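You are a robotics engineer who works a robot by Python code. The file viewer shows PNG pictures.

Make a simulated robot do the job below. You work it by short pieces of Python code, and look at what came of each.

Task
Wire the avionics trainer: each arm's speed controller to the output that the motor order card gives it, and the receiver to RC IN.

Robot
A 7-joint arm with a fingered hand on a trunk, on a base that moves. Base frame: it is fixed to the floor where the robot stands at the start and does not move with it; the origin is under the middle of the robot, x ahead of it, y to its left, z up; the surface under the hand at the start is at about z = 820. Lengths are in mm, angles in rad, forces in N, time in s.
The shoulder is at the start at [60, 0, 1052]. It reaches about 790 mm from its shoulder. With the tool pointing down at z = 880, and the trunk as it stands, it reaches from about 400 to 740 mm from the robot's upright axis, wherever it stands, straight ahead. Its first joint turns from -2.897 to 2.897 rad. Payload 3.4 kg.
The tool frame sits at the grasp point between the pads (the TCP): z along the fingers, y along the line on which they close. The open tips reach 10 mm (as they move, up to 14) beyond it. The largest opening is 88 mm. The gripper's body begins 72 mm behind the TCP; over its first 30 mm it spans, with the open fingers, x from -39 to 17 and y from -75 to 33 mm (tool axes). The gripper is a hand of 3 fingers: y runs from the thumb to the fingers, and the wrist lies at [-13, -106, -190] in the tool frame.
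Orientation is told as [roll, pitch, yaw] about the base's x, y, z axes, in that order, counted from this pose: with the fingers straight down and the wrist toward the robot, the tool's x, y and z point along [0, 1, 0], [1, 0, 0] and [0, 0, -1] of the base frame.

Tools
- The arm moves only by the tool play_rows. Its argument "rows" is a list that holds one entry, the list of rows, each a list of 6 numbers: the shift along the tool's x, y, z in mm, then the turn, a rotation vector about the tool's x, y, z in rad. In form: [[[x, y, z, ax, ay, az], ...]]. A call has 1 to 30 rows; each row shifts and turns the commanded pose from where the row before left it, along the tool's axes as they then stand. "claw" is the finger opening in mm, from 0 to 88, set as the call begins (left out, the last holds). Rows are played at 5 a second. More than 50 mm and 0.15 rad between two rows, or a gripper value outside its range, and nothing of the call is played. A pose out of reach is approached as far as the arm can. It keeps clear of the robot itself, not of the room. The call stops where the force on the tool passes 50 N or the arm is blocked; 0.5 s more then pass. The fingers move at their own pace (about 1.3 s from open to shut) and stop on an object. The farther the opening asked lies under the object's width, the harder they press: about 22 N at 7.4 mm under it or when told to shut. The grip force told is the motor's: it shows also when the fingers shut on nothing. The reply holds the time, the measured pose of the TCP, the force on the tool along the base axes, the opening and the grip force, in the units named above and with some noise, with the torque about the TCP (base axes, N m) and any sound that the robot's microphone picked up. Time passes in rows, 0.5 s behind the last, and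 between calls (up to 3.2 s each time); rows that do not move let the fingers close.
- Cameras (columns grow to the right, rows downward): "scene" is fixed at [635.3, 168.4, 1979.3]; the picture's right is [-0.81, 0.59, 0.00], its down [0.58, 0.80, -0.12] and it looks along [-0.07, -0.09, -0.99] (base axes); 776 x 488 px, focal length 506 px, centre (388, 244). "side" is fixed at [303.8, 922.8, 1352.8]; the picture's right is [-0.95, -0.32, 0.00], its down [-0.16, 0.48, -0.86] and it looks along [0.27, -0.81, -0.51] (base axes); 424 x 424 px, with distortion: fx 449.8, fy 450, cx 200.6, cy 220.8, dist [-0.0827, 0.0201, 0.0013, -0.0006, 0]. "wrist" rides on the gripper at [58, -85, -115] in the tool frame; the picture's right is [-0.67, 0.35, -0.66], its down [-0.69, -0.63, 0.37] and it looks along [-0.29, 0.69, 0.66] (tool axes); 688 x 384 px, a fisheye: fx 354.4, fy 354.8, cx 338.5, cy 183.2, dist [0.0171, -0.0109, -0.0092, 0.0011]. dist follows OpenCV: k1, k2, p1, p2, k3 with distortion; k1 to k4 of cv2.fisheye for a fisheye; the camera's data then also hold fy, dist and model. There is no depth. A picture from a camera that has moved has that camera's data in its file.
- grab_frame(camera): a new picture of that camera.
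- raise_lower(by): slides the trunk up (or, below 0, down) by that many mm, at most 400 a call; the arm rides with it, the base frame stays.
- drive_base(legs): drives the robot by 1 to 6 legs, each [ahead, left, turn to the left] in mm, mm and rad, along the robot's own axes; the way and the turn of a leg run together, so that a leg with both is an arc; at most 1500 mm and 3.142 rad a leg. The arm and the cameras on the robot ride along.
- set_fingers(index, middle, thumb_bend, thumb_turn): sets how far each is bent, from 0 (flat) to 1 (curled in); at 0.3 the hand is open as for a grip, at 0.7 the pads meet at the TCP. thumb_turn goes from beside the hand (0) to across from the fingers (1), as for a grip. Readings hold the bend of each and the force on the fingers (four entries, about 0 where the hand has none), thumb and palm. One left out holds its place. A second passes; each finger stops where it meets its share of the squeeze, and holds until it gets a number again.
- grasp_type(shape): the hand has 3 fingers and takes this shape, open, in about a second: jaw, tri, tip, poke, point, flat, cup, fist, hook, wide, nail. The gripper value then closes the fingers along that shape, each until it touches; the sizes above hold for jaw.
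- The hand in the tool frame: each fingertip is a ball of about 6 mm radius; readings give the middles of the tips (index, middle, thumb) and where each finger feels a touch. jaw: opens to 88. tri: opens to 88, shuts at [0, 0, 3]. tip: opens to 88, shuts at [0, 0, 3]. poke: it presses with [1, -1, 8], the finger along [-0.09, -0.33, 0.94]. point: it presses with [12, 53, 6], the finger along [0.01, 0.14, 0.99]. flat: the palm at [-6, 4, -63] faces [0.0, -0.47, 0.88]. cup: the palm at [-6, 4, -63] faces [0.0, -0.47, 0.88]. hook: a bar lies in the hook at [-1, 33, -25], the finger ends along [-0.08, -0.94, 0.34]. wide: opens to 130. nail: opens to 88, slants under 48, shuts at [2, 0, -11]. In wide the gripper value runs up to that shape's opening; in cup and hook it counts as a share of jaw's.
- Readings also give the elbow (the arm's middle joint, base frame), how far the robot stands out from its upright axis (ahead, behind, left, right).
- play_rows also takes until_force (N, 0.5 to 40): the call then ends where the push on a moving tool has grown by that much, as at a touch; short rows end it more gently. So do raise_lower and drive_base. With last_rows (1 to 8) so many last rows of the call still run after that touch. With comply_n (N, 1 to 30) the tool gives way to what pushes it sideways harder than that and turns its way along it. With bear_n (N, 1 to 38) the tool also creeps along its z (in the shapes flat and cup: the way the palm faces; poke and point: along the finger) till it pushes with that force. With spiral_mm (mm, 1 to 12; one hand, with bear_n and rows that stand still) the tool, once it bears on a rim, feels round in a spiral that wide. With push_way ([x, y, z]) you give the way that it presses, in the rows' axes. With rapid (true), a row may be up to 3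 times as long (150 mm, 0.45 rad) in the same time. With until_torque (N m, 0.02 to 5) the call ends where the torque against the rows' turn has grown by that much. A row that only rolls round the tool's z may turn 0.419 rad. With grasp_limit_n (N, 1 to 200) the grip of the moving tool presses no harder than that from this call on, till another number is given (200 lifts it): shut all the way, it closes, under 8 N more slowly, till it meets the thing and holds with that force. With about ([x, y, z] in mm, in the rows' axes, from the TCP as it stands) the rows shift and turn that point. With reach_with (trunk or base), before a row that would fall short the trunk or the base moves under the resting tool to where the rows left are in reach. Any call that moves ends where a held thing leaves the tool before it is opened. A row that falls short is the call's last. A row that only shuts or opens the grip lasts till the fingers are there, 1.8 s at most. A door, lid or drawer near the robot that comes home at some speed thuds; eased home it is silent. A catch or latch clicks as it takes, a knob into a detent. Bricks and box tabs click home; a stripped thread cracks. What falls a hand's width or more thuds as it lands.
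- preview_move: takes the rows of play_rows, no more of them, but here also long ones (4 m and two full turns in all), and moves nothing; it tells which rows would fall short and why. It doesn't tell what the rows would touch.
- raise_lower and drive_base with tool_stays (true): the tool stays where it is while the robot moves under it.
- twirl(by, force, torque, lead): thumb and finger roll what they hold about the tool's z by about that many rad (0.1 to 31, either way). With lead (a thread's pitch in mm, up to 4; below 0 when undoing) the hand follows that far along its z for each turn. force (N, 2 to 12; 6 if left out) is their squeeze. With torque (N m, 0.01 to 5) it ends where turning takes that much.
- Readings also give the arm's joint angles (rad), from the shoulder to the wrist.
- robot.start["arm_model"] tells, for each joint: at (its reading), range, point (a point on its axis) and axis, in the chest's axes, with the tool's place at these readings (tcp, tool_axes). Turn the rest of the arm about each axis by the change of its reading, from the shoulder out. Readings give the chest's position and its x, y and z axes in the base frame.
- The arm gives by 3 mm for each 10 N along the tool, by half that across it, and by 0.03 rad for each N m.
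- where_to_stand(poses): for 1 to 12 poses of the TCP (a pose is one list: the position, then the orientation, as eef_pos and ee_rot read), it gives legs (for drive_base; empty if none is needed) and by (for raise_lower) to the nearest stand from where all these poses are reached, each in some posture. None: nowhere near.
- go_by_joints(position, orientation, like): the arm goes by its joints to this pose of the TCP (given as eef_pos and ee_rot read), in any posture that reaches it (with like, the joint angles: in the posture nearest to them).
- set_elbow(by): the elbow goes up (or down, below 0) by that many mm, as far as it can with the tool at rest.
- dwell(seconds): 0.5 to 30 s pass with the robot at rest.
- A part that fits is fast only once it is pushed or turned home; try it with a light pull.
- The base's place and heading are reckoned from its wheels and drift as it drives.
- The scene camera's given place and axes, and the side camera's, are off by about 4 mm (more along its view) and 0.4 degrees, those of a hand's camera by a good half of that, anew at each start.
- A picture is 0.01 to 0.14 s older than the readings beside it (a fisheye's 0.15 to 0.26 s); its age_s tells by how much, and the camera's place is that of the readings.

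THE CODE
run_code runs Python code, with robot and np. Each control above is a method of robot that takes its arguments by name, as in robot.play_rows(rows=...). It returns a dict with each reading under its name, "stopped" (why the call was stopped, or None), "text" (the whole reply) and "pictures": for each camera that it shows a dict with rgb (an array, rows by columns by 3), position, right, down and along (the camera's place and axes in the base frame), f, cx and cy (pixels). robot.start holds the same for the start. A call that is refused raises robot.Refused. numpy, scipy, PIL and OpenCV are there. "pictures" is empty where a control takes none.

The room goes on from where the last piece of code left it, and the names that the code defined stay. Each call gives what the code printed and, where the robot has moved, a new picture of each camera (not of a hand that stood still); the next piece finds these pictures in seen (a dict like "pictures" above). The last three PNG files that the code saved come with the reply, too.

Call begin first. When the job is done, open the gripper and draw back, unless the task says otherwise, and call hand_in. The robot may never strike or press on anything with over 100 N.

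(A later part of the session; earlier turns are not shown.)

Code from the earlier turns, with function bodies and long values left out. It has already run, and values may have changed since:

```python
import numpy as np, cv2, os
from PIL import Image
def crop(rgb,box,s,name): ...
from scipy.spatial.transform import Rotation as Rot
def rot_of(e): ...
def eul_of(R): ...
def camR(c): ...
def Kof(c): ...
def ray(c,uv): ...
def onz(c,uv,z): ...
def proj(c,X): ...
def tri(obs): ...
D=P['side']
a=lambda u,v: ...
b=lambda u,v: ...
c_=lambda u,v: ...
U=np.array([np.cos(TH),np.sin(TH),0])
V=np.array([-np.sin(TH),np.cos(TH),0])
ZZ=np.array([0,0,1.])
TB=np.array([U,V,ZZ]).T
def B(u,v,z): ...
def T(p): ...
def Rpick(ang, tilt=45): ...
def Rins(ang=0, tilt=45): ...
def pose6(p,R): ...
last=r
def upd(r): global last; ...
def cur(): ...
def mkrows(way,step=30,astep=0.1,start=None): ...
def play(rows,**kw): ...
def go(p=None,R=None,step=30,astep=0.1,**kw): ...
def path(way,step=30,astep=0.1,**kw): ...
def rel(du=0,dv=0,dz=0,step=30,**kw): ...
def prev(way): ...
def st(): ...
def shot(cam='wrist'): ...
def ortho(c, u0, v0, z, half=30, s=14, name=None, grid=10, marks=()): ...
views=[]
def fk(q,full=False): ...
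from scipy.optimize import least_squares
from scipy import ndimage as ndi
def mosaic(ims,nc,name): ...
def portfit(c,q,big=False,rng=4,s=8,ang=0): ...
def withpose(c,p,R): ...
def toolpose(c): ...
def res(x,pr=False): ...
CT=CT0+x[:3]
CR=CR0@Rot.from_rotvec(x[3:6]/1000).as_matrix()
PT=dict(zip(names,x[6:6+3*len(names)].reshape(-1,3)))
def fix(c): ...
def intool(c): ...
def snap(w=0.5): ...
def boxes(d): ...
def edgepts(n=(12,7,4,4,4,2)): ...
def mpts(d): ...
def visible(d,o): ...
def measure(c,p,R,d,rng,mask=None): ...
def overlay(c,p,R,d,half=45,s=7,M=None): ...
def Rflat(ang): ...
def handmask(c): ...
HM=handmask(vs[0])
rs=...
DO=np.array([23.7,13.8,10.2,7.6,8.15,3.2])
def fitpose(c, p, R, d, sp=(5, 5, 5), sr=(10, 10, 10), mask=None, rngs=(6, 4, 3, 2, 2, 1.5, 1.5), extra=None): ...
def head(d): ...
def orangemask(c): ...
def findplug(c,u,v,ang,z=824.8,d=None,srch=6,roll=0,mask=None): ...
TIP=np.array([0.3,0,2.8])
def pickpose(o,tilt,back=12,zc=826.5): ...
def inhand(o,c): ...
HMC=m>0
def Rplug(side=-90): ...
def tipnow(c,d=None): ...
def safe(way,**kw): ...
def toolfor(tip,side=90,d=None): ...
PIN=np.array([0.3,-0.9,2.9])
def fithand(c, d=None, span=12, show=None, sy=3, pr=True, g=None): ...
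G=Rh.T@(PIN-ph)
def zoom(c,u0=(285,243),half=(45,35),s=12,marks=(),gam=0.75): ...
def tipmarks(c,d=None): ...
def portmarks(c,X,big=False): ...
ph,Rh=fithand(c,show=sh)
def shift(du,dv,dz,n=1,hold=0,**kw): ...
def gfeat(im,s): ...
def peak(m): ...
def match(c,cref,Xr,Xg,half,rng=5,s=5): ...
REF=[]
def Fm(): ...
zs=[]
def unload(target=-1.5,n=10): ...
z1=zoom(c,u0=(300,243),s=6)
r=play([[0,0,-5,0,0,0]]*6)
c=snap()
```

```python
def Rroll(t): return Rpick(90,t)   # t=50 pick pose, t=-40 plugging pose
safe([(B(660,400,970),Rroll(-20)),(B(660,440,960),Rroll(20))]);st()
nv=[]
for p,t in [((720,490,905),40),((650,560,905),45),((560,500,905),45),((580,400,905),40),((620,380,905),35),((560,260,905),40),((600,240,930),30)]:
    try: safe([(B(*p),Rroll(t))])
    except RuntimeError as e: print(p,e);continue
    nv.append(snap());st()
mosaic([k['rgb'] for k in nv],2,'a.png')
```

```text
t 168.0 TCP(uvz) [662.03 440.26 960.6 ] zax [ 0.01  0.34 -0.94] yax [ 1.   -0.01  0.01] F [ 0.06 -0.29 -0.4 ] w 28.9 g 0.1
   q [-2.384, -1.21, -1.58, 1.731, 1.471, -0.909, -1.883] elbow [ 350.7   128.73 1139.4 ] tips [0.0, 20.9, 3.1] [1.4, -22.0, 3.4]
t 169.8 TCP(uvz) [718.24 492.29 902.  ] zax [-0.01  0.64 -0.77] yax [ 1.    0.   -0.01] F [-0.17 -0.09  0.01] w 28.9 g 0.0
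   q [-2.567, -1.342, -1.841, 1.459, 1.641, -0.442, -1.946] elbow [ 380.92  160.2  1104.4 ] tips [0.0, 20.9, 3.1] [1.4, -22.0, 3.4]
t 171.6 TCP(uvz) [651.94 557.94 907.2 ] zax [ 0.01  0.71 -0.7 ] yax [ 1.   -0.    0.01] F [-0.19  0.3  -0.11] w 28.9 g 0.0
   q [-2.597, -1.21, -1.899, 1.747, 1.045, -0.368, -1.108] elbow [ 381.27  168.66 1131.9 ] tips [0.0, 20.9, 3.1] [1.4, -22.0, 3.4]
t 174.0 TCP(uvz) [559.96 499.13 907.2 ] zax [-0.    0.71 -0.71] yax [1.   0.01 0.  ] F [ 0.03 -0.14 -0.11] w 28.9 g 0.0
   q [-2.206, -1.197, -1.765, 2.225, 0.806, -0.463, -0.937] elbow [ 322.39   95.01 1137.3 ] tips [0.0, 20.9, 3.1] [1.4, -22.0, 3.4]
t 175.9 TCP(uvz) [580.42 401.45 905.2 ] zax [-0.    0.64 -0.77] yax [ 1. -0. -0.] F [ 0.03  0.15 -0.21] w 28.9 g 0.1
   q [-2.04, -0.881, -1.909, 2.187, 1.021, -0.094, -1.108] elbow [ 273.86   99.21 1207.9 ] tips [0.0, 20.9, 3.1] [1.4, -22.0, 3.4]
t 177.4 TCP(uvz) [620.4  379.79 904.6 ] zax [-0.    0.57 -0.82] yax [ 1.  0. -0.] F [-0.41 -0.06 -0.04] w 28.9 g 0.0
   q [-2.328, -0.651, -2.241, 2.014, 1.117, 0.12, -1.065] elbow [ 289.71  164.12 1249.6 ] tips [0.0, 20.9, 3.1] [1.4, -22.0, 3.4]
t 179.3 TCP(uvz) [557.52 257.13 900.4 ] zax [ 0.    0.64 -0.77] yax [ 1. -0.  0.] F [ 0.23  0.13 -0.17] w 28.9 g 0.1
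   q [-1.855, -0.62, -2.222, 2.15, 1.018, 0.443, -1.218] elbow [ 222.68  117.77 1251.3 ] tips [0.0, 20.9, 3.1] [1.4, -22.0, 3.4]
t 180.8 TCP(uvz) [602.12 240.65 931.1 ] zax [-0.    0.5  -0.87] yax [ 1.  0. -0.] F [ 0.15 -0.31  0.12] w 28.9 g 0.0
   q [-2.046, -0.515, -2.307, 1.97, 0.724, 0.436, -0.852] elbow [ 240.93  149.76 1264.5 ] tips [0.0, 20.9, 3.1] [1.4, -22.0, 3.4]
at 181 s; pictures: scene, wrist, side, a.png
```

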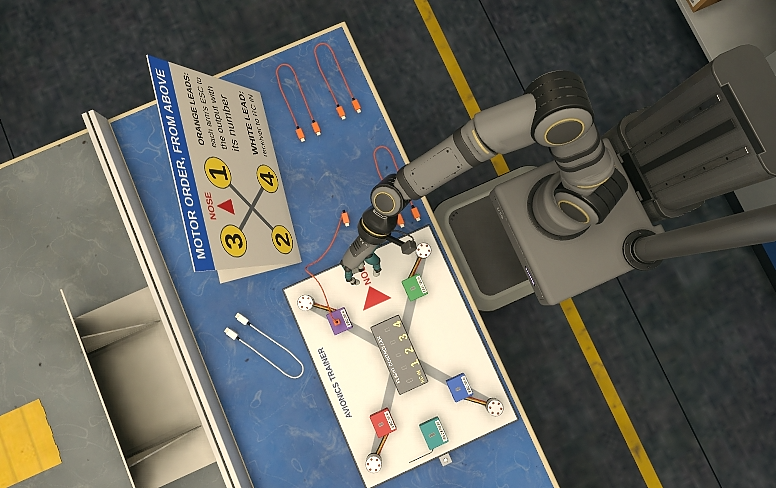

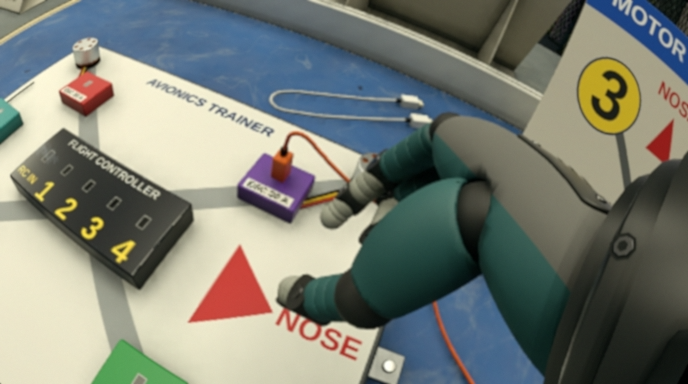

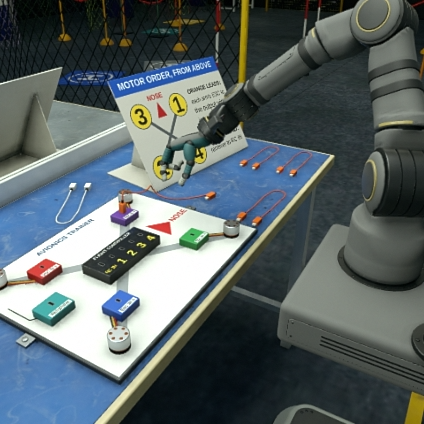

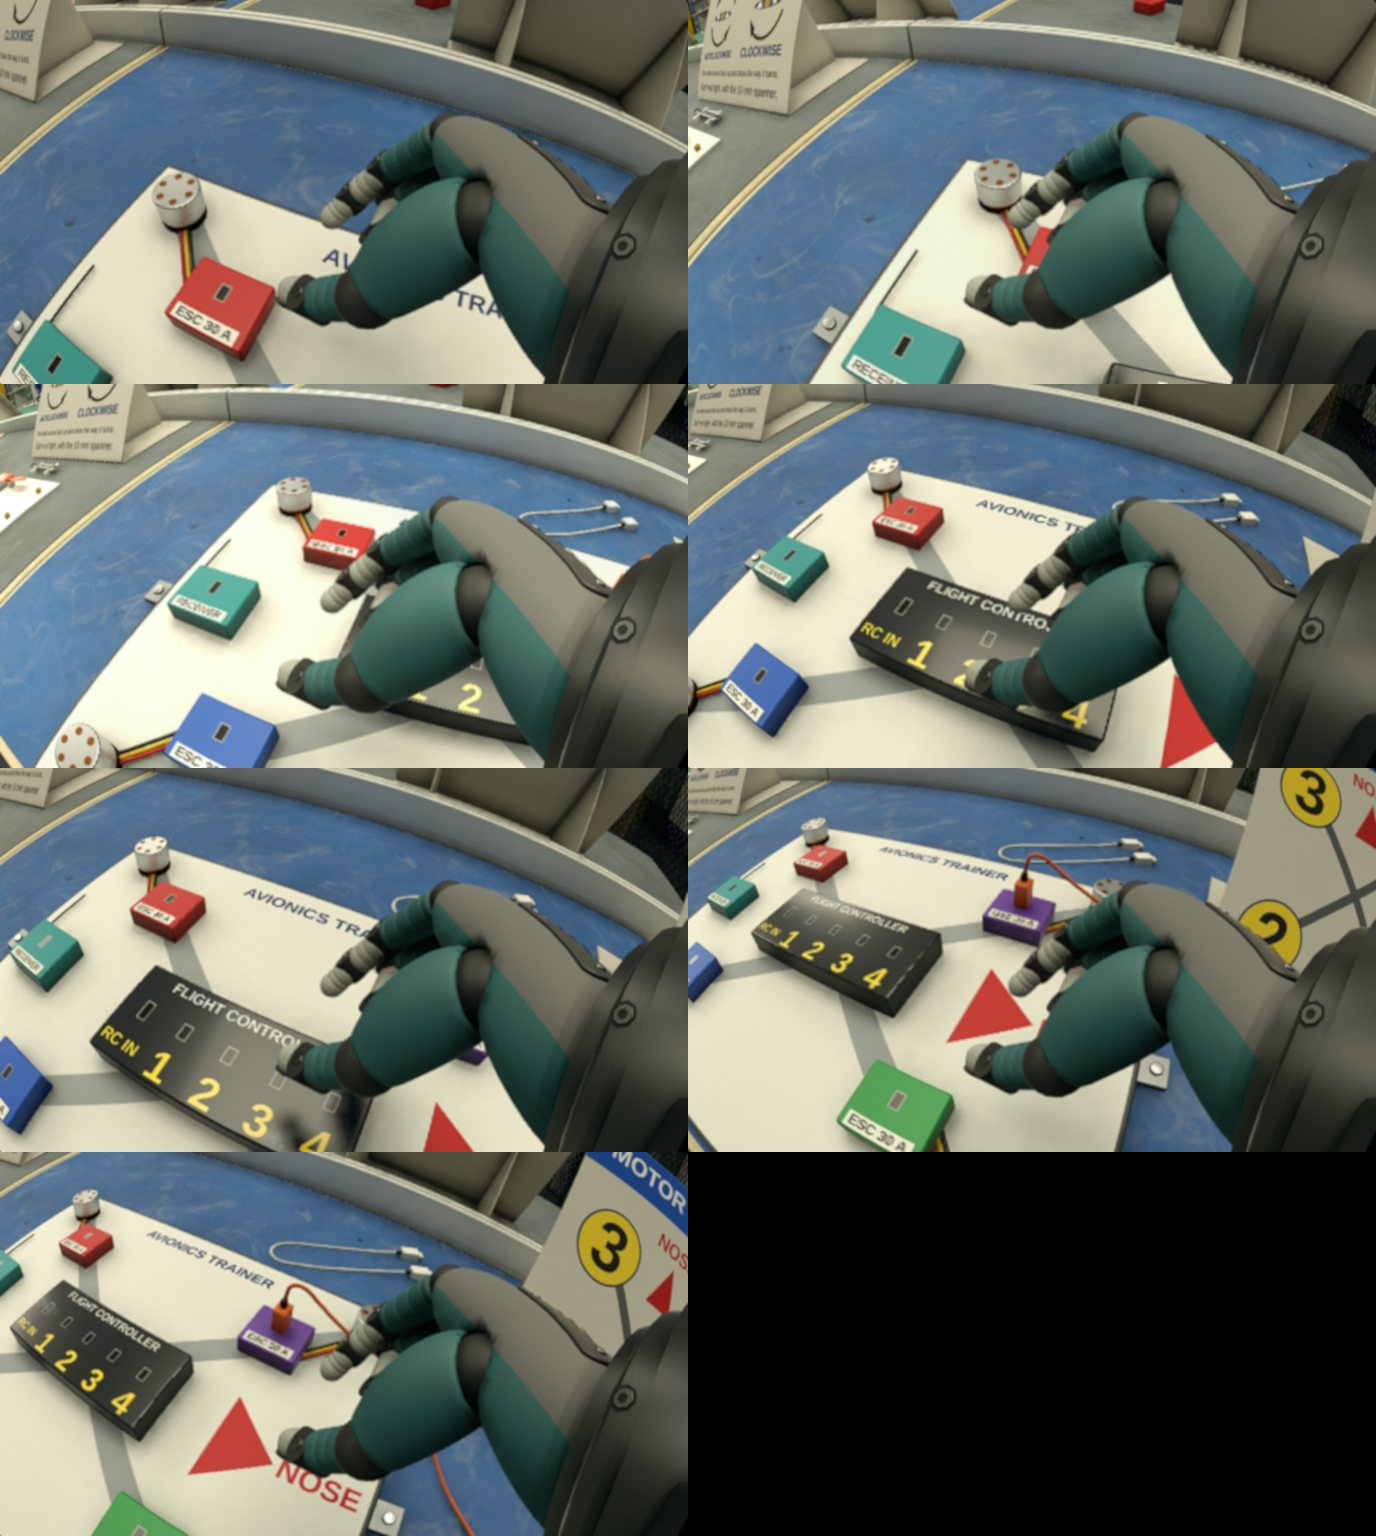

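```python
ALL=REF+nv
def oview(c,u,v,z,half,s):
    cc=dict(c);rgb=c['rgb'].copy();rgb[HM]=(255,0,255);cc['rgb']=rgb;return ortho(cc,u,v,z,half,s,grid=20)
Image.fromarray(np.hstack([oview(ALL[5],620,330,831,(150,150),2.6),oview(ALL[15],660,470,831,(150,150),2.6)])).save('a.png')
Image.fromarray(oview(ALL[15],605,421,854.8,(40,85),7)).save('b.png')
mosaic([oview(ALL[i],u,v,850.8,(32,32),6) for i,u,v in[(11,695,541),(13,603,606),(14,510,541),(16,510,301)]],4,'c.png')
```

```text
at 181 s; pictures: a.png, b.png, c.png
```

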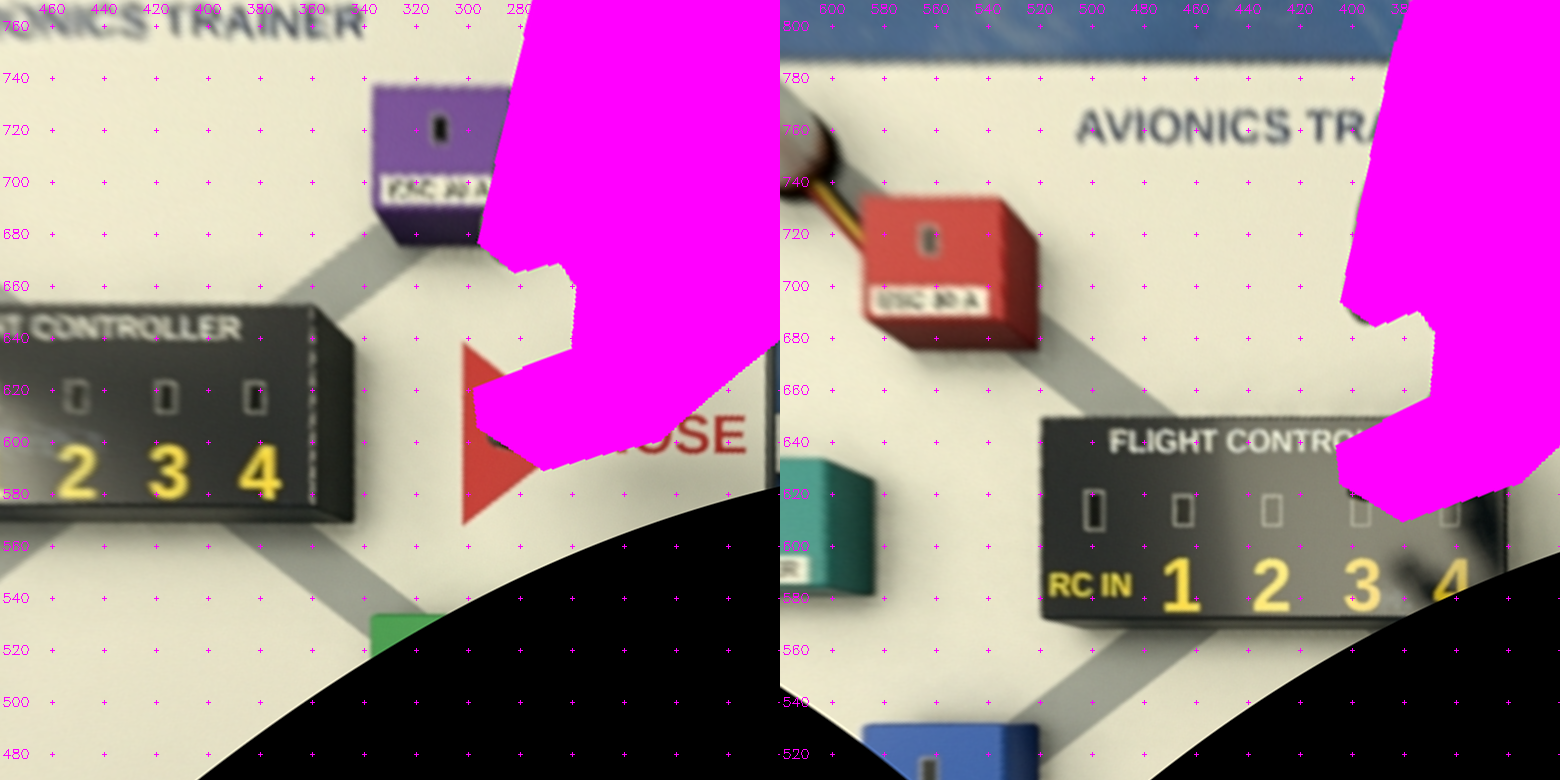

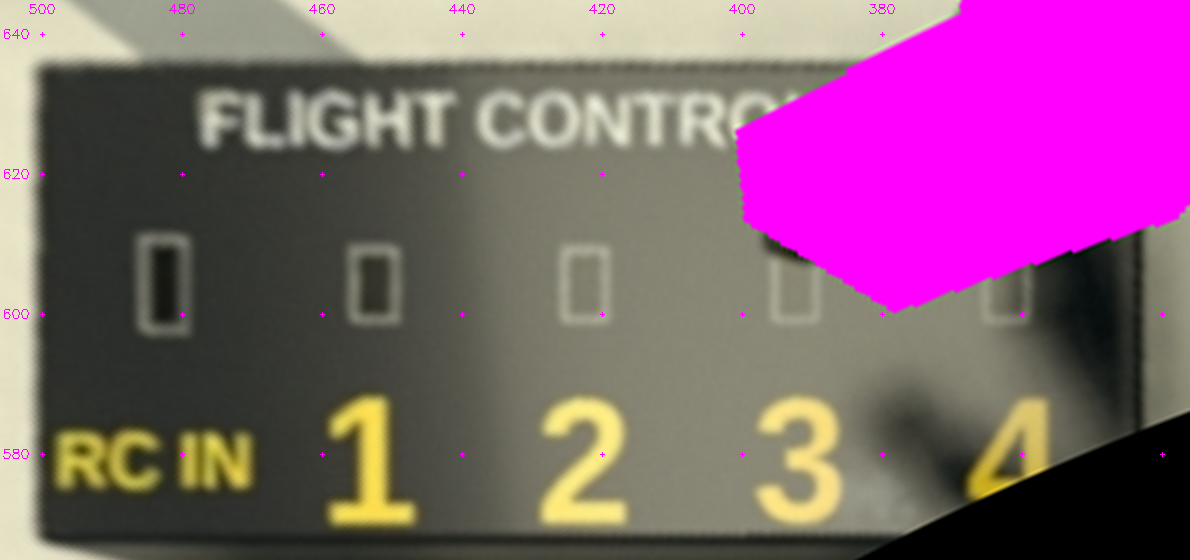

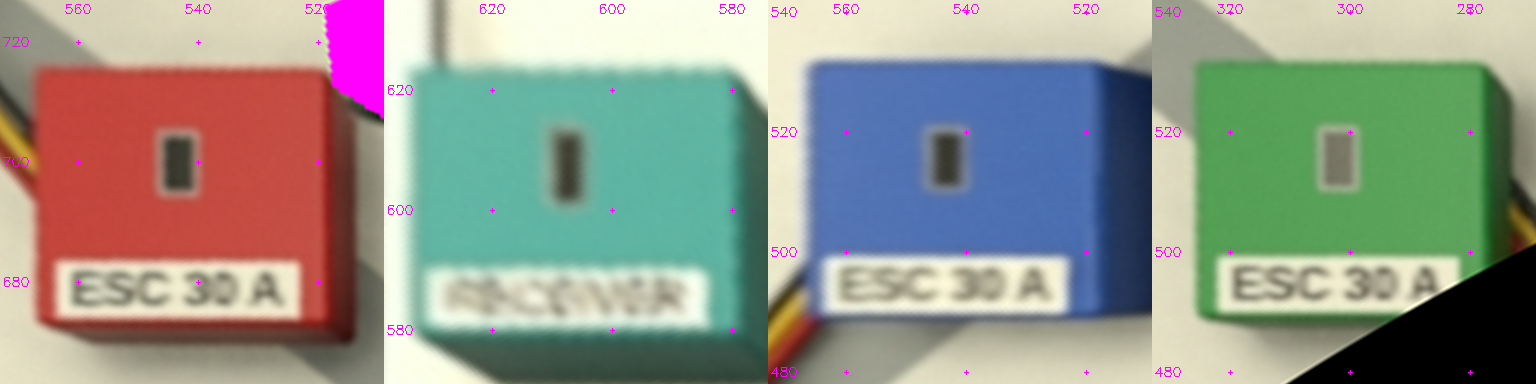

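```python
PT['green']=np.array([515.5,301,850.8]);ZP={'fc':854.8,'esc':850.8,'bd':831.0}
LM=[]
for v in(361.2,391.2,421.2,451.2): LM.append(dict(X=[579,v],h=(10,9),pl='fc'))
LM.append(dict(X=[579.5,482],h=(6,14),pl='fc'))
for v in(377,399,421,443,465): LM.append(dict(X=[628,v],h=(5.6,12),pl='fc'))
for n in('purple','red','blue','green','rx'):
    for s in(-1,1): LM.append(dict(X=[PT[n][0]-20.2,PT[n][1]+s*(12.5 if n=='rx' else 11)],h=(6,11),pl='esc'))
for X_,h in[((761,493),(10,14)),((761,465),(10,14)),((761,437),(10,14)),((761,405),(10,14)),((761,378),(10,14)),((761,352),(10,14)),((603,206),(10,14)),((603,232),(10,14)),((631,297),(11,11)),((575,297),(11,11))]: LM.append(dict(X=list(X_),h=h,pl='bd'))
for l in LM: l['X']=np.array([*l['X'],ZP[l['pl']]],float)
def usable(c,X,h,mask):
    P_=np.array([[X[0]+a*(h[0]+1),X[1]+b*(h[1]+1),X[2]] for a in(-1,0,1) for b in(-1,0,1)])@TB.T
    if np.min((P_-c['position'])@c['along'])<5: return 0
    uv=proj(c,P_)
    if uv[:,0].min()<2 or uv[:,0].max()>685 or uv[:,1].min()<2 or uv[:,1].max()>381: return 0
    if mask[uv[:,1].astype(int),uv[:,0].astype(int)].any(): return 0
    J=np.array([proj(c,B(*X)+d_)-proj(c,B(*X)) for d_ in(U,V)]);return np.linalg.svd(J)[1][1]
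SS=4
def mktemplates(cs):
    for l in LM:
        sc=[usable(c,l['X'],l['h'],HM) for c in cs];i=int(np.argmax(sc));l['ref']=i;l['res']=sc[i];pad=3
        l['t']=gfeat(ortho(cs[i],*l['X'],(l['h'][0]+pad,l['h'][1]+pad),SS,grid=0),SS)[pad*SS:-pad*SS,pad*SS:-pad*SS]
def lmobs(c,rng,mask,minres=0.55):
    out=[];pad=3
    for k,l in enumerate(LM):
        if l['res']==0 or usable(c,l['X'],l['h'],mask)<minres: continue
        g=gfeat(ortho(c,*l['X'],(l['h'][0]+rng+pad,l['h'][1]+rng+pad),SS,grid=0),SS)[pad*SS:-pad*SS,pad*SS:-pad*SS]
        i,j,sc=peak(cv2.matchTemplate(g,l['t'],cv2.TM_CCOEFF_NORMED))
        if sc>0.72 and 0<i<2*rng*SS and 0<j<2*rng*SS: out.append((k,proj(c,B(l['X'][0]+rng-i/SS,l['X'][1]+rng-j/SS,l['X'][2])),sc))
    return out
def portobs(c,mask,skip=(),rng=2,minres=0.9):
    out=[]
    for n,X in PT.items():
        if n in skip or usable(c,X,(7,4),mask)<minres: continue
        Y,sc=portfit(c,X,n in('RC','rx'),rng=rng)
        if sc>0.7: out.append((n,proj(c,B(*Y)),sc))
    return out
def moved(c,d): 
    return withpose(c,c['position']+TB@d[:3],Rot.from_rotvec(TB@d[3:]/1000).as_matrix()@camR(c))
def localise(c,mask,skip=(),off=None,rngs=(6,2.5),sp=2.0,pr=True):
    # returns the camera in the board's frame and the shift from the readings' frame to it
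    d=np.zeros(6);d0=np.zeros(6)
    if off is not None: d0[:3]=off;d=d0.copy()
    for rng in rngs:
        cc=moved(c,d);ob=[(B(*LM[k]['X']),uv) for k,uv,_ in lmobs(cc,rng,mask)]+[(B(*PT[n]),uv) for n,uv,_ in portobs(cc,mask,skip,rng=min(rng,4))]
        if not ob: print('no landmarks');return cc,d
        X=np.array([o[0] for o in ob]);uv=np.array([o[1] for o in ob])
        def rs(d):
            e=((proj(moved(c,d),X)-uv)/0.2).ravel();return np.r_[np.sign(e)*2*np.sqrt(np.log1p((e/2)**2)),(d-d0)/[sp,sp,0.7,1.5,1.5,4]]
        so=least_squares(lambda d:np.r_[((proj(moved(c,d),X)-uv)/1.0).ravel(),(d-d0)/[sp,sp,0.7,1.5,1.5,4]],d,loss='soft_l1');so=least_squares(rs,so.x);d=so.x
    e=np.linalg.norm(proj(moved(c,d),X)-uv,axis=1)
    if pr: print('loc n',len(e),'med px %.2f'%np.median(e),'max %.1f'%e.max(),'d',d,'sd',np.sqrt(np.diag(np.linalg.inv(so.jac.T@so.jac)))[:3])
    return moved(c,d),d
for n in PT: PT[n][2]=ZP['fc' if n in('1','2','3','4','RC') else 'esc']
cs=list(ALL);pn=list(PT);pls=list(ZP)
for it in range(3):
    mktemplates(cs)
    ob=[(i,k,uv) for i,c_ in enumerate(cs) for k,uv,_ in lmobs(c_,4 if it==0 else 2,HM)]
    ob+=[(i,len(LM)+pn.index(n),uv) for i,c_ in enumerate(cs) for n,uv,_ in portobs(c_,HM,('purple',) if i>10 else(),rng=3 if it==0 else 2)]
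    XY0=np.array([l['X'][:2] for l in LM]+[PT[n][:2] for n in pn]);zi=np.array([pls.index(l['pl']) for l in LM]+[0 if n in('1','2','3','4','RC') else 1 for n in pn]);nX=len(XY0)
    if it==0: D=np.zeros((len(cs),6))
    by=[([k for j,k,_ in ob if j==i],np.array([uv for j,_,uv in ob if j==i])) for i in range(len(cs))]
    def rs(x):
        X=np.c_[x[3:3+2*nX].reshape(-1,2),x[:3][zi]]@TB.T;Dd=x[3+2*nX:].reshape(-1,6);o=[]
        for i,(ks,uv) in enumerate(by):
            if ks: o.append(((proj(moved(ALL[i],Dd[i]),X[ks])-uv)/0.2).ravel())
        o=np.concatenate(o);rs.e=o*0.2
        return np.r_[np.sign(o)*2*np.sqrt(np.log1p((o/2)**2)) if it else o*.3,(Dd[:11]/[.5,.5,.5,1,1,1]).ravel(),(Dd[11:]/[2,2,.7,1.5,1.5,4]).ravel(),(x[3:3+2*nX]-XY0.ravel())/3]
    so=least_squares(rs,np.r_[[ZP[k] for k in pls],XY0.ravel(),D.ravel()],max_nfev=12);rs(so.x)
    ZP=dict(zip(pls,so.x[:3]));XX=np.c_[so.x[3:3+2*nX].reshape(-1,2),so.x[:3][zi]];D=so.x[3+2*nX:].reshape(-1,6)
    for l,X_ in zip(LM,XX): l['X']=X_
    for n,X_ in zip(pn,XX[len(LM):]): PT[n]=X_
    cs=[moved(c_,d_) for c_,d_ in zip(ALL,D)]
    print(it,len(ob),'median px',np.median(np.abs(rs.e)),ZP)
mktemplates(cs);MAPV=cs
print(PT);print(D);print([round(l['res'],1) for l in LM])
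```

```text
0 225 median px 0.07403426963298898 {'fc': np.float64(854.4155436065887), 'esc': np.float64(850.5519969852628), 'bd': np.float64(832.5211692953942)}
1 226 median px 0.058265836098655654 {'fc': np.float64(854.5023741548549), 'esc': np.float64(850.6568425548494), 'bd': np.float64(832.6618770500688)}
2 225 median px 0.05728985913503948 {'fc': np.float64(854.5352302032069), 'esc': np.float64(850.7057354295396), 'bd': np.float64(832.6997483581712)}
{'1': array([604.86, 451.38, 854.54]), '2': array([604.8 , 421.32, 854.54]), '3': array([604.68, 391.32, 854.54]), '4': array([604.57, 361.35, 854.54]), 'RC': array([604.89, 481.43, 854.54]), 'blue': array([515.74, 541.55, 850.71]), 'purple': array([699.53, 301.11, 850.71]), 'red': array([700.17, 541.37, 850.71]), 'rx': array([608.16, 606.66, 850.71]), 'green': array([515.41, 301.24, 850.71])}
[[-0.12  0.08  0.09 -0.43 -0.57  0.22]
 [-0.08  0.3  -0.22 -0.17 -0.35 -0.28]
 [ 0.04  0.18 -0.23 -0.06  0.19 -0.32]
 [-0.06  0.08  0.02 -0.32 -0.36  0.5 ]
 [-0.15 -0.03  0.07 -0.19 -0.6   0.29]
 [-0.    0.    0.02  0.13 -0.39  0.48]
 [-0.02  0.02  0.16 -0.11  0.3  -0.05]
 [ 0.14  0.05 -0.21 -0.08  0.22  0.43]
 [ 0.1   0.12 -0.06 -0.35  0.49 -0.19]
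 [ 0.14  0.03 -0.01  0.35  0.27 -0.4 ]
 [-0.05 -0.38  0.33 -0.51  0.35 -0.01]
 [ 0.5  -1.63 -0.4  -0.3   0.13 -1.41]
 [ 0.69  0.03  0.02  0.01 -0.07 -0.24]
 [ 0.21 -0.78  0.22  0.12 -0.21 -1.94]
 [ 0.48 -1.74 -0.1   0.27  1.06  0.22]
 [ 0.37 -1.14 -0.37  1.12 -0.35 -0.84]
 [-0.24 -0.77  0.07  0.17 -0.03 -0.58]
 [-0.88 -0.79  0.69  0.8   0.14 -0.23]]
[np.float64(1.8), np.float64(2.0), np.float64(2.5), np.float64(2.9), np.float64(2.4), np.float64(1.5), np.float64(1.9), np.float64(1.6), np.float64(1.7), np.float64(1.7), np.float64(1.5), np.float64(1.7), np.float64(1.7), np.float64(1.6), np.float64(1.3), np.float64(1.1), 0, np.float64(1.8), np.float64(1.1), np.float64(1.0), np.float64(0.8), np.float64(0.9), np.float64(0.8), np.float64(0.8), np.float64(0.8), np.float64(1.2), np.float64(0.5), np.float64(0.6), np.float64(1.8), np.float64(1.5)]
at 181 s; pictures: none, as the robot has not moved
```

```python
HMP=HM|HMC;m=np.zeros((384,688),np.uint8);cv2.fillPoly(m,[np.array([(270,235),(290,222),(360,225),(360,275),(270,262)])],1);HMP=HMP|(m>0)
def boardtool(cc):
    R=camR(cc)@CR.T;return cc['position']-R@CT,R
for c_ in views:
    t=c_['rd']['clock']
    if 116<t<160:
        cc,d_=localise(c_,HMP,('purple',),off=(0,-1,0),pr=False);p,R=boardtool(cc)
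        p1,R1=fithand(c_,span=8,pr=False)
        print(t,'d',d_[:3],'tip',T(p+R@(p1+R1[:,0]*7.3))-PT['purple'],'front',T(p+R@p1)-PT['purple'],'axis',T(R@R1[:,0]),'pinch',T(p+R@PIN)-PT['purple'])
```

```text
116.4 d [-0.44 -1.77  0.62] tip [ 5.14  2.9  13.41] front [ 5.14  1.19 20.51] axis [-0.    0.23 -0.97] pinch [ 5.72  0.89 33.08]
117.7 d [-1.06 -2.13  0.14] tip [1.   2.81 5.48] front [ 0.6   1.93 12.72] axis [ 0.05  0.12 -0.99] pinch [ 0.23  3.24 25.2 ]
119.5 d [-0.23 -1.87  0.87] tip [0.78 2.19 3.39] front [ 0.65  2.02 10.69] axis [ 0.02  0.02 -1.  ] pinch [ 1.22  4.49 22.42]
120.5 d [-0.1  -1.41  0.08] tip [-1.3   1.54  2.98] front [-1.4   1.31 10.28] axis [ 0.01  0.03 -1.  ] pinch [-0.73  3.68 22.07]
124.3 d [ 0.92 -0.92 -0.34] tip [-1.17  1.18 -0.92] front [-1.26  1.31  6.38] axis [ 0.01 -0.02 -1.  ] pinch [-0.87  4.29 18.23]
126.6 d [-0.31 -0.63  0.1 ] tip [ 1.99 -1.46  0.66] front [ 1.46 -1.42  7.94] axis [ 0.07 -0.01 -1.  ] pinch [ 1.05  1.51 20.09]
129.7 d [ 0.21 -1.39 -0.02] tip [ 2.87 -3.6  -2.05] front [ 2.73 -2.74  5.2 ] axis [ 0.02 -0.12 -0.99] pinch [ 2.35  1.3  16.71]
131.8 d [-0.67 -1.52  0.27] tip [ 3.05 -4.01 -2.37] front [ 2.49 -4.21  4.91] axis [ 0.08  0.03 -1.  ] pinch [ 2.01 -1.57 16.06]
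134.8 d [-0.21 -0.78  0.89] tip [ 2.46 -2.78 -3.84] front [ 2.22 -3.27  3.44] axis [ 0.03  0.07 -1.  ] pinch [ 2.5  -1.09 14.68]
137.3 d [-0.06 -1.72 -0.2 ] tip [ 2.12 -2.28 -3.94] front [ 1.85 -2.71  3.34] axis [ 0.04  0.06 -1.  ] pinch [ 2.06 -0.49 14.53]
138.8 d [-0.08 -1.27  0.14] tip [ 1.79 -1.71 -3.88] front [ 1.23 -2.23  3.38] axis [ 0.08  0.07 -0.99] pinch [ 0.71 -0.22 14.41]
140.2 d [-0.84 -2.02  0.53] tip [ 2.67 -3.05 -4.22] front [ 2.06 -2.85  3.05] axis [ 0.08 -0.03 -1.  ] pinch [ 1.39  0.38 13.82]
141.6 d [-0.87 -1.   -0.65] tip [ 2.09 -2.16 -4.39] front [ 1.76 -2.67  2.88] axis [ 0.05  0.07 -1.  ] pinch [ 1.71 -0.5  13.5 ]
143.0 d [-0.2  -0.88 -0.23] tip [ 0.86  0.51 -5.83] front [ 1.01 -0.48  1.4 ] axis [-0.02  0.14 -0.99] pinch [ 1.67  0.76 12.83]
144.5 d [-1.07 -1.96 -0.26] tip [ 1.51 -1.36 -7.42] front [ 1.35 -1.9  -0.14] axis [ 0.02  0.07 -1.  ] pinch [ 1.5   0.23 10.19]
146.0 d [-0.62 -2.82  0.36] tip [ 2.18 -3.48 -8.09] front [ 1.74 -3.03 -0.81] axis [ 0.06 -0.06 -1.  ] pinch [1.65 0.64 9.49]
147.4 d [-0.65 -2.76  0.36] tip [ 0.78  0.24 -9.47] front [ 1.04 -0.64 -2.23] axis [-0.04  0.12 -0.99] pinch [1.79 0.74 9.03]
148.8 d [ 0.68 -1.77 -0.38] tip [  1.28   1.62 -10.13] front [ 1.07  0.23 -2.97] axis [ 0.03  0.19 -0.98] pinch [1.82 1.03 8.37]
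150.4 d [ 0.61 -1.64 -0.34] tip [ 1.43 -1.33 -9.8 ] front [ 1.39 -1.53 -2.5 ] axis [ 0.    0.03 -1.  ] pinch [2.13 1.02 8.33]
158.9 d [ 0.08 -1.58  0.79] tip [ 1.84 -1.85 -7.98] front [ 1.65 -2.2  -0.69] axis [ 0.02  0.05 -1.  ] pinch [ 1.39 -0.23 11.96]
at 181 s; pictures: none, as the robot has not moved
```

```python
PIN=np.array([0.3,-0.9,2.9])+np.array([0.95,-1.55,-2.4]);DH=np.array([23.3,13.55,10.0,7.2,7.9,3.0]);ZT=825.2
def orangeguess(c,u,v,rad=22):
    im=ortho(c,u,v,ZT+3,rad+10,3,grid=0);m=orangemask({'rgb':im});m=ndi.binary_opening(m,np.ones((17,17)))
    lab,n=ndi.label(m);best=None
    for k in range(1,n+1):
        ij=np.argwhere(lab==k);ce=np.array([u,v])+rad+10-(ij.mean(0)+.5)/3;dd=np.linalg.norm(ce-[u,v])
        if len(ij)>800 and (best is None or dd<best[0]): best=(dd,ce)
    return None if best is None else best[1]
def hover(u,v,ang,tilt=50,dz=28,back=45):
    d=Rflat(ang)[:,0];return B(u,v,ZT+dz)-back*d,Rpick(ang,tilt)
def look(u,v,ang,d=None,z=None,name='a.png',auto=True):
    c=snap();z=ZT if z is None else z
    if auto:
        dd=T(Rflat(ang)[:,0]);g=orangeguess(c,u-12*dd[0],v-12*dd[1])
        if g is not None: u,v=g+13*dd[:2]
    o=findplug(c,u,v,ang,z=z,d=d,srch=4)
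    mosaic([overlay(c,o[0],o[1],DO if d is None else d,M=o[2],s=6),ortho(c,*T(o[0])[:2],z,45,6)],2,name);return c,o
safe([(B(520,150,940),Rpick(88,45)),hover(441,158,86)]);st()
c,o=look(441,158,86)
```

```text
t 183.4 TCP(uvz) [435.81 115.02 858.1 ] zax [ 0.05  0.77 -0.64] yax [ 1.   -0.07  0.  ] F [ 0.34 -0.13 -0.4 ] w 28.9 g 0.1
   q [-1.321, -0.909, -2.311, 2.053, 0.511, 0.792, -1.171] elbow [ 118.75   51.21 1191.7 ] tips [0.0, 20.9, 3.1] [1.4, -22.0, 3.4]
plug front [438.59 159.68 825.18] head 88.0 56 47
at 184 s; pictures: scene, wrist, side, a.png
```

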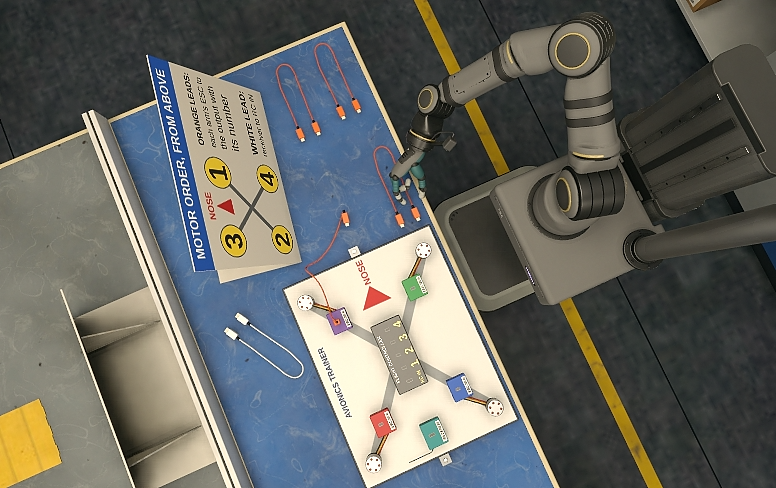

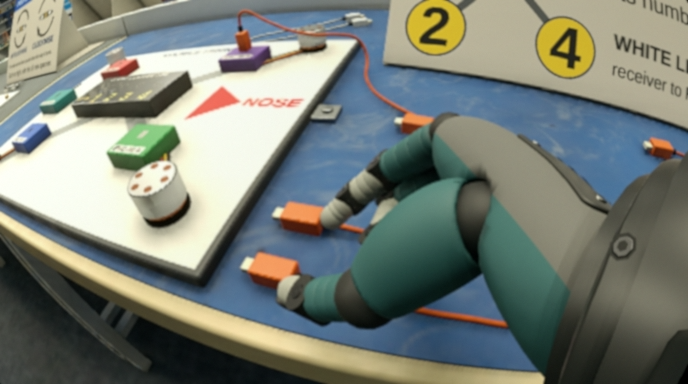

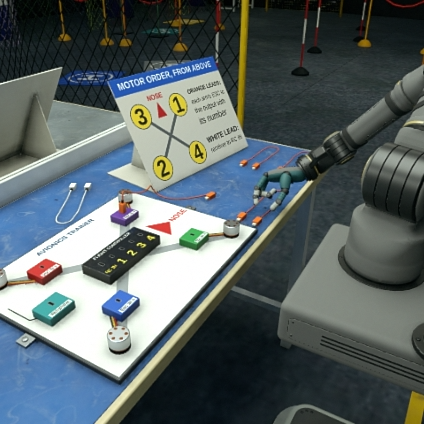

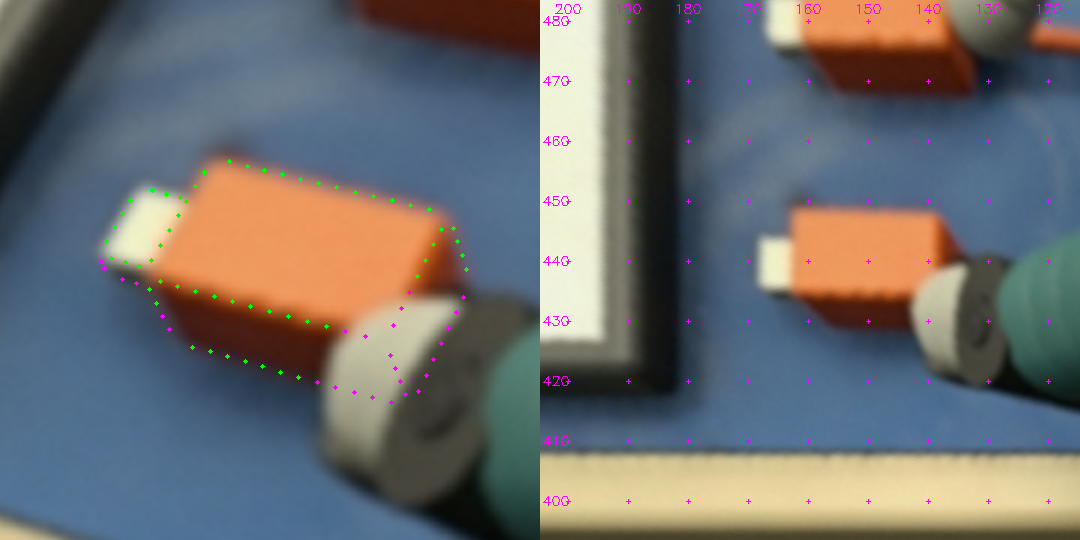

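```python
def lower_to(o,tilt=50,back=12.5,d=None,z=None,claw=30,zt=820.3):
    z=ZT if z is None else z
    ang=head(o[1][:,0]);R=Rpick(ang,tilt)
    def goal(o):
        g=o[0]-back*o[1][:,0]+R[:,1]*1.3;g[2]=zt+7.4;return g-R@TIP
    pg=goal(o)
    safe([(pg+ZZ*22,R),(pg+ZZ*6,R)],step=12,claw=claw);c=snap()
    t=T(o[0]);o=findplug(c,t[0],t[1],ang,z=z,d=d,srch=3);e=T(goal(o)-c['tool'][0]);print('residual',e)
    if np.hypot(e[0],e[1])>6: raise RuntimeError('plug not where expected')
    shift(e[0],e[1],0)
    r=shift(0,0,-12,n=12,until_force=2.5);c=snap();st();print('touch',last.get('touch'),last['finger forces'])
    return c,o
def closeup(tilt=50,back=12.5,d=None,gz=2.8):
    global ph,Rh,G
    d=DH if d is None else d
    r=play([[0]*6]*8,claw=0)
    if r['stopped']: play([[0]*6]*6,claw=0)
    c2=snap(0);shift(0,0,12,n=4);c3=snap();st();print('touch',last.get('touch'))
    t=np.radians(tilt);Rh=np.array([[np.cos(t),0,np.sin(t)],[0,-1,0],[np.sin(t),0,-np.cos(t)]]).T;G=np.array([-back,-0.5,gz])
    sh=[]
    for k in range(2):
        p1,R1=fithand(c3,d=d,span=4,pr=False);G[0]=(R1.T@(PIN-p1))[0]
    ph,Rh=fithand(c3,d=d,span=4,show=sh);return c2,c3,sh
c,o=lower_to(o);z0=zoom(c,u0=(315,245),half=(40,40),s=7,gam=1)
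c2,c3,sh=closeup();mosaic([z0]+sh,2,'a.png')
```

```text
plug front [438.05 158.77 825.17] head 88.2 55 40
residual [ 0.05 -0.51 -3.05]
STOPPED: stopped in row 6: the force on the tool changed by as much as was asked; the commanded pose now lies on the row's line, as far along as the tool got
t 188.5 TCP(uvz) [440.78 142.15 828.9 ] zax [ 0.03  0.76 -0.65] yax [ 1.   -0.04 -0.  ] F [-0.64  0.15  0.93] w 32.4 g 3.6
   q [-1.358, -0.995, -2.321, 2.094, 0.482, 0.686, -1.213] elbow [ 123.34   42.57 1176.7 ] tips [-0.1, 21.0, 2.9] [0.4, -21.4, 1.9]
touch [None, None, [-4.5, -24.2, 8.6]] [0.3, 0.0, 0.0, 0.0, 0.4, 0.1]
t 192.7 TCP(uvz) [439.77 142.55 840.9 ] zax [ 0.03  0.76 -0.65] yax [ 1.   -0.04 -0.  ] F [-0.17 -0.22  0.46] w 11.4 g 21.9
   q [-1.337, -0.958, -2.297, 2.114, 0.489, 0.7, -1.196] elbow [ 122.09   42.21 1181.6 ] tips [0.6, 9.4, 2.1] [0.1, -9.8, 1.8]
touch [[1.0, 7.2, 2.4], None, [0.2, -7.6, 2.4]]
in hand [ 8.23 -2.83 13.58] pivot 51.2 axis y -0.026 width [-0.02 -1.   -0.01] n 41 35 g [-14.57  -0.03   2.76]
at 193 s; pictures: scene, wrist, side, a.png
```

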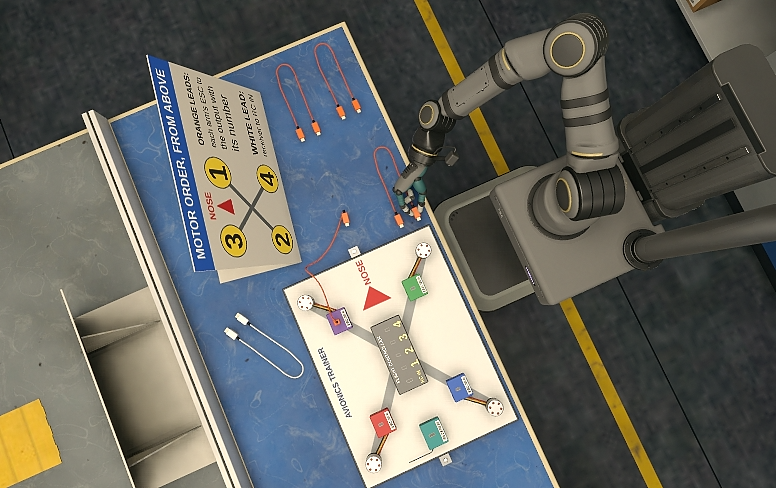

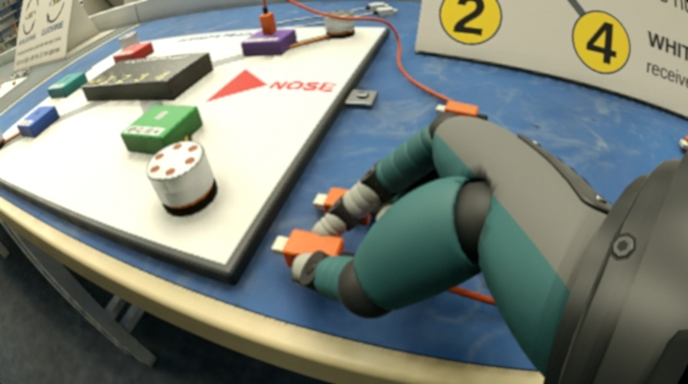

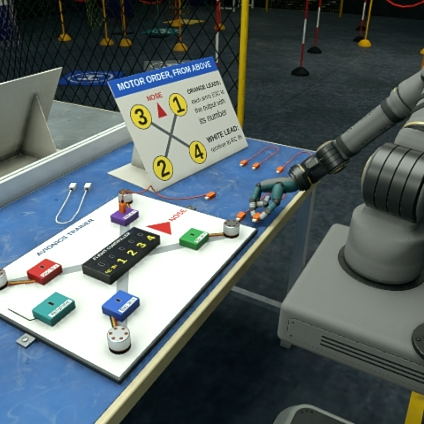

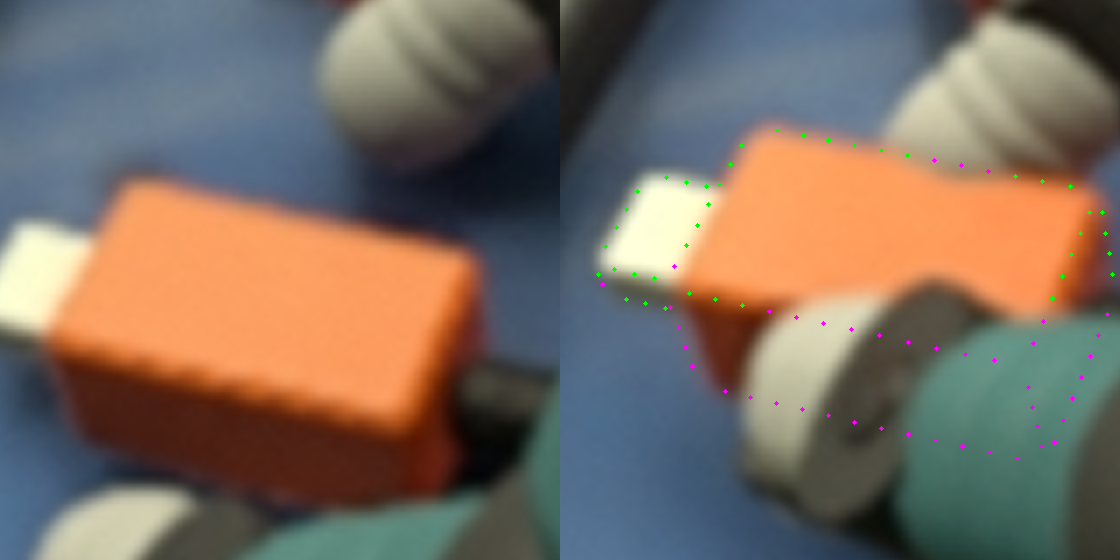

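```python
OFF=np.array([0,-1.2,0.]);DD=DH
def toolfor(tip,side=90,d=None):
    d=DD if d is None else d
    R=Rplug(side)@Rh.T;return np.array(tip)-R@(ph+d[3]*Rh[:,0]),R
DONE=['purple']
def gauge(n,span=8,refit=True,skipself=False):
    global ph,Rh,OFF
    c=snap();cc,d_=localise(c,HMP,DONE+([n] if skipself else []),off=OFF);p,R=boardtool(cc);OFF=0.5*OFF+0.5*d_[:3]*[1,1,0]
    sh=[]
    if refit: ph,Rh=fithand(c,d=DD,span=span,show=sh)
    tip=p+R@(ph+DD[3]*Rh[:,0]);e=T(tip)-PT[n];ax=T(R@Rh[:,0]);wd=T(R@Rh[:,1])
    print('tip-port',e,'axis',ax,'width',wd,'F',Fm())
    im=zoom(cc,u0=(295,243),half=(50,35),s=8,marks=tipmarks(cc,DD)+portmarks(cc,PT[n],n in('RC','rx')))
    return dict(c=cc,p=p,R=R,e=e,ax=ax,im=np.hstack([im]+sh) if sh else im)
def correct(g,n,h,turn=True,side=90):
    if turn: p1,R1=toolfor(B(*PT[n])+ZZ*h,side)
    else: R1=g['R'];p1=B(*PT[n])+ZZ*h-R1@(ph+DD[3]*Rh[:,0])
    return play(mkrows([(p1,R1)],4,0.04,start=(g['p'],g['R'])))
def above(n,h,side=90): return toolfor(B(*(PT[n]-OFF))+ZZ*h,side)
way=[(cur()[0]+ZZ*50,None),(B(500,190,950),Rroll(20)),(B(570,290,950),Rroll(-25)),above('4',45),above('4',12)]
safe(way,step=15,astep=0.08);st()
g=gauge('4');ims=[g['im']]
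correct(g,'4',6);g=gauge('4',4);ims.append(g['im']);mosaic(ims,1,'a.png')
```

```text
t 199.2 TCP(uvz) [608.06 366.63 889.8 ] zax [ 0.02 -0.63 -0.78] yax [1.   0.   0.02] F [ 0.41 -0.01  0.4 ] w 10.9 g 22.3
   q [-0.757, 0.597, -0.271, 1.834, -1.176, 0.771, 1.239] elbow [ 281.87  381.85 1250.  ] tips [0.6, 9.4, 2.1] [0.2, -10.9, 2.3]
loc n 13 med px 0.36 max 0.8 d [-0.55 -1.65 -0.15 -0.85  0.07 -2.28] sd [0.14 0.12 0.17]
in hand [ 8.49 -3.5  12.64] pivot 47.6 axis y -0.054 width [ 0.01 -1.   -0.08] n 44 29 g [-13.89  -0.13   2.85]
tip-port [-0.47  2.98 13.52] axis [-0.03  0.06 -1.  ] width [-1.    0.06  0.03] F [-0.17  0.32  0.12]
loc n 11 med px 0.32 max 1.1 d [-0.42 -0.91 -0.3  -1.63 -0.95 -1.74] sd [0.15 0.12 0.16]
in hand [ 7.02 -3.87 13.28] pivot 53.5 axis y -0.061 width [-0.06 -1.   -0.04] n 40 29 g [-13.77  -0.65   2.94]
tip-port [-0.31 -0.67  7.9 ] axis [ 0.  -0.1 -1. ] width [-1.   -0.08  0.01] F [ 0.27  0.15 -0.3 ]
at 202 s; pictures: scene, wrist, side, a.png
```

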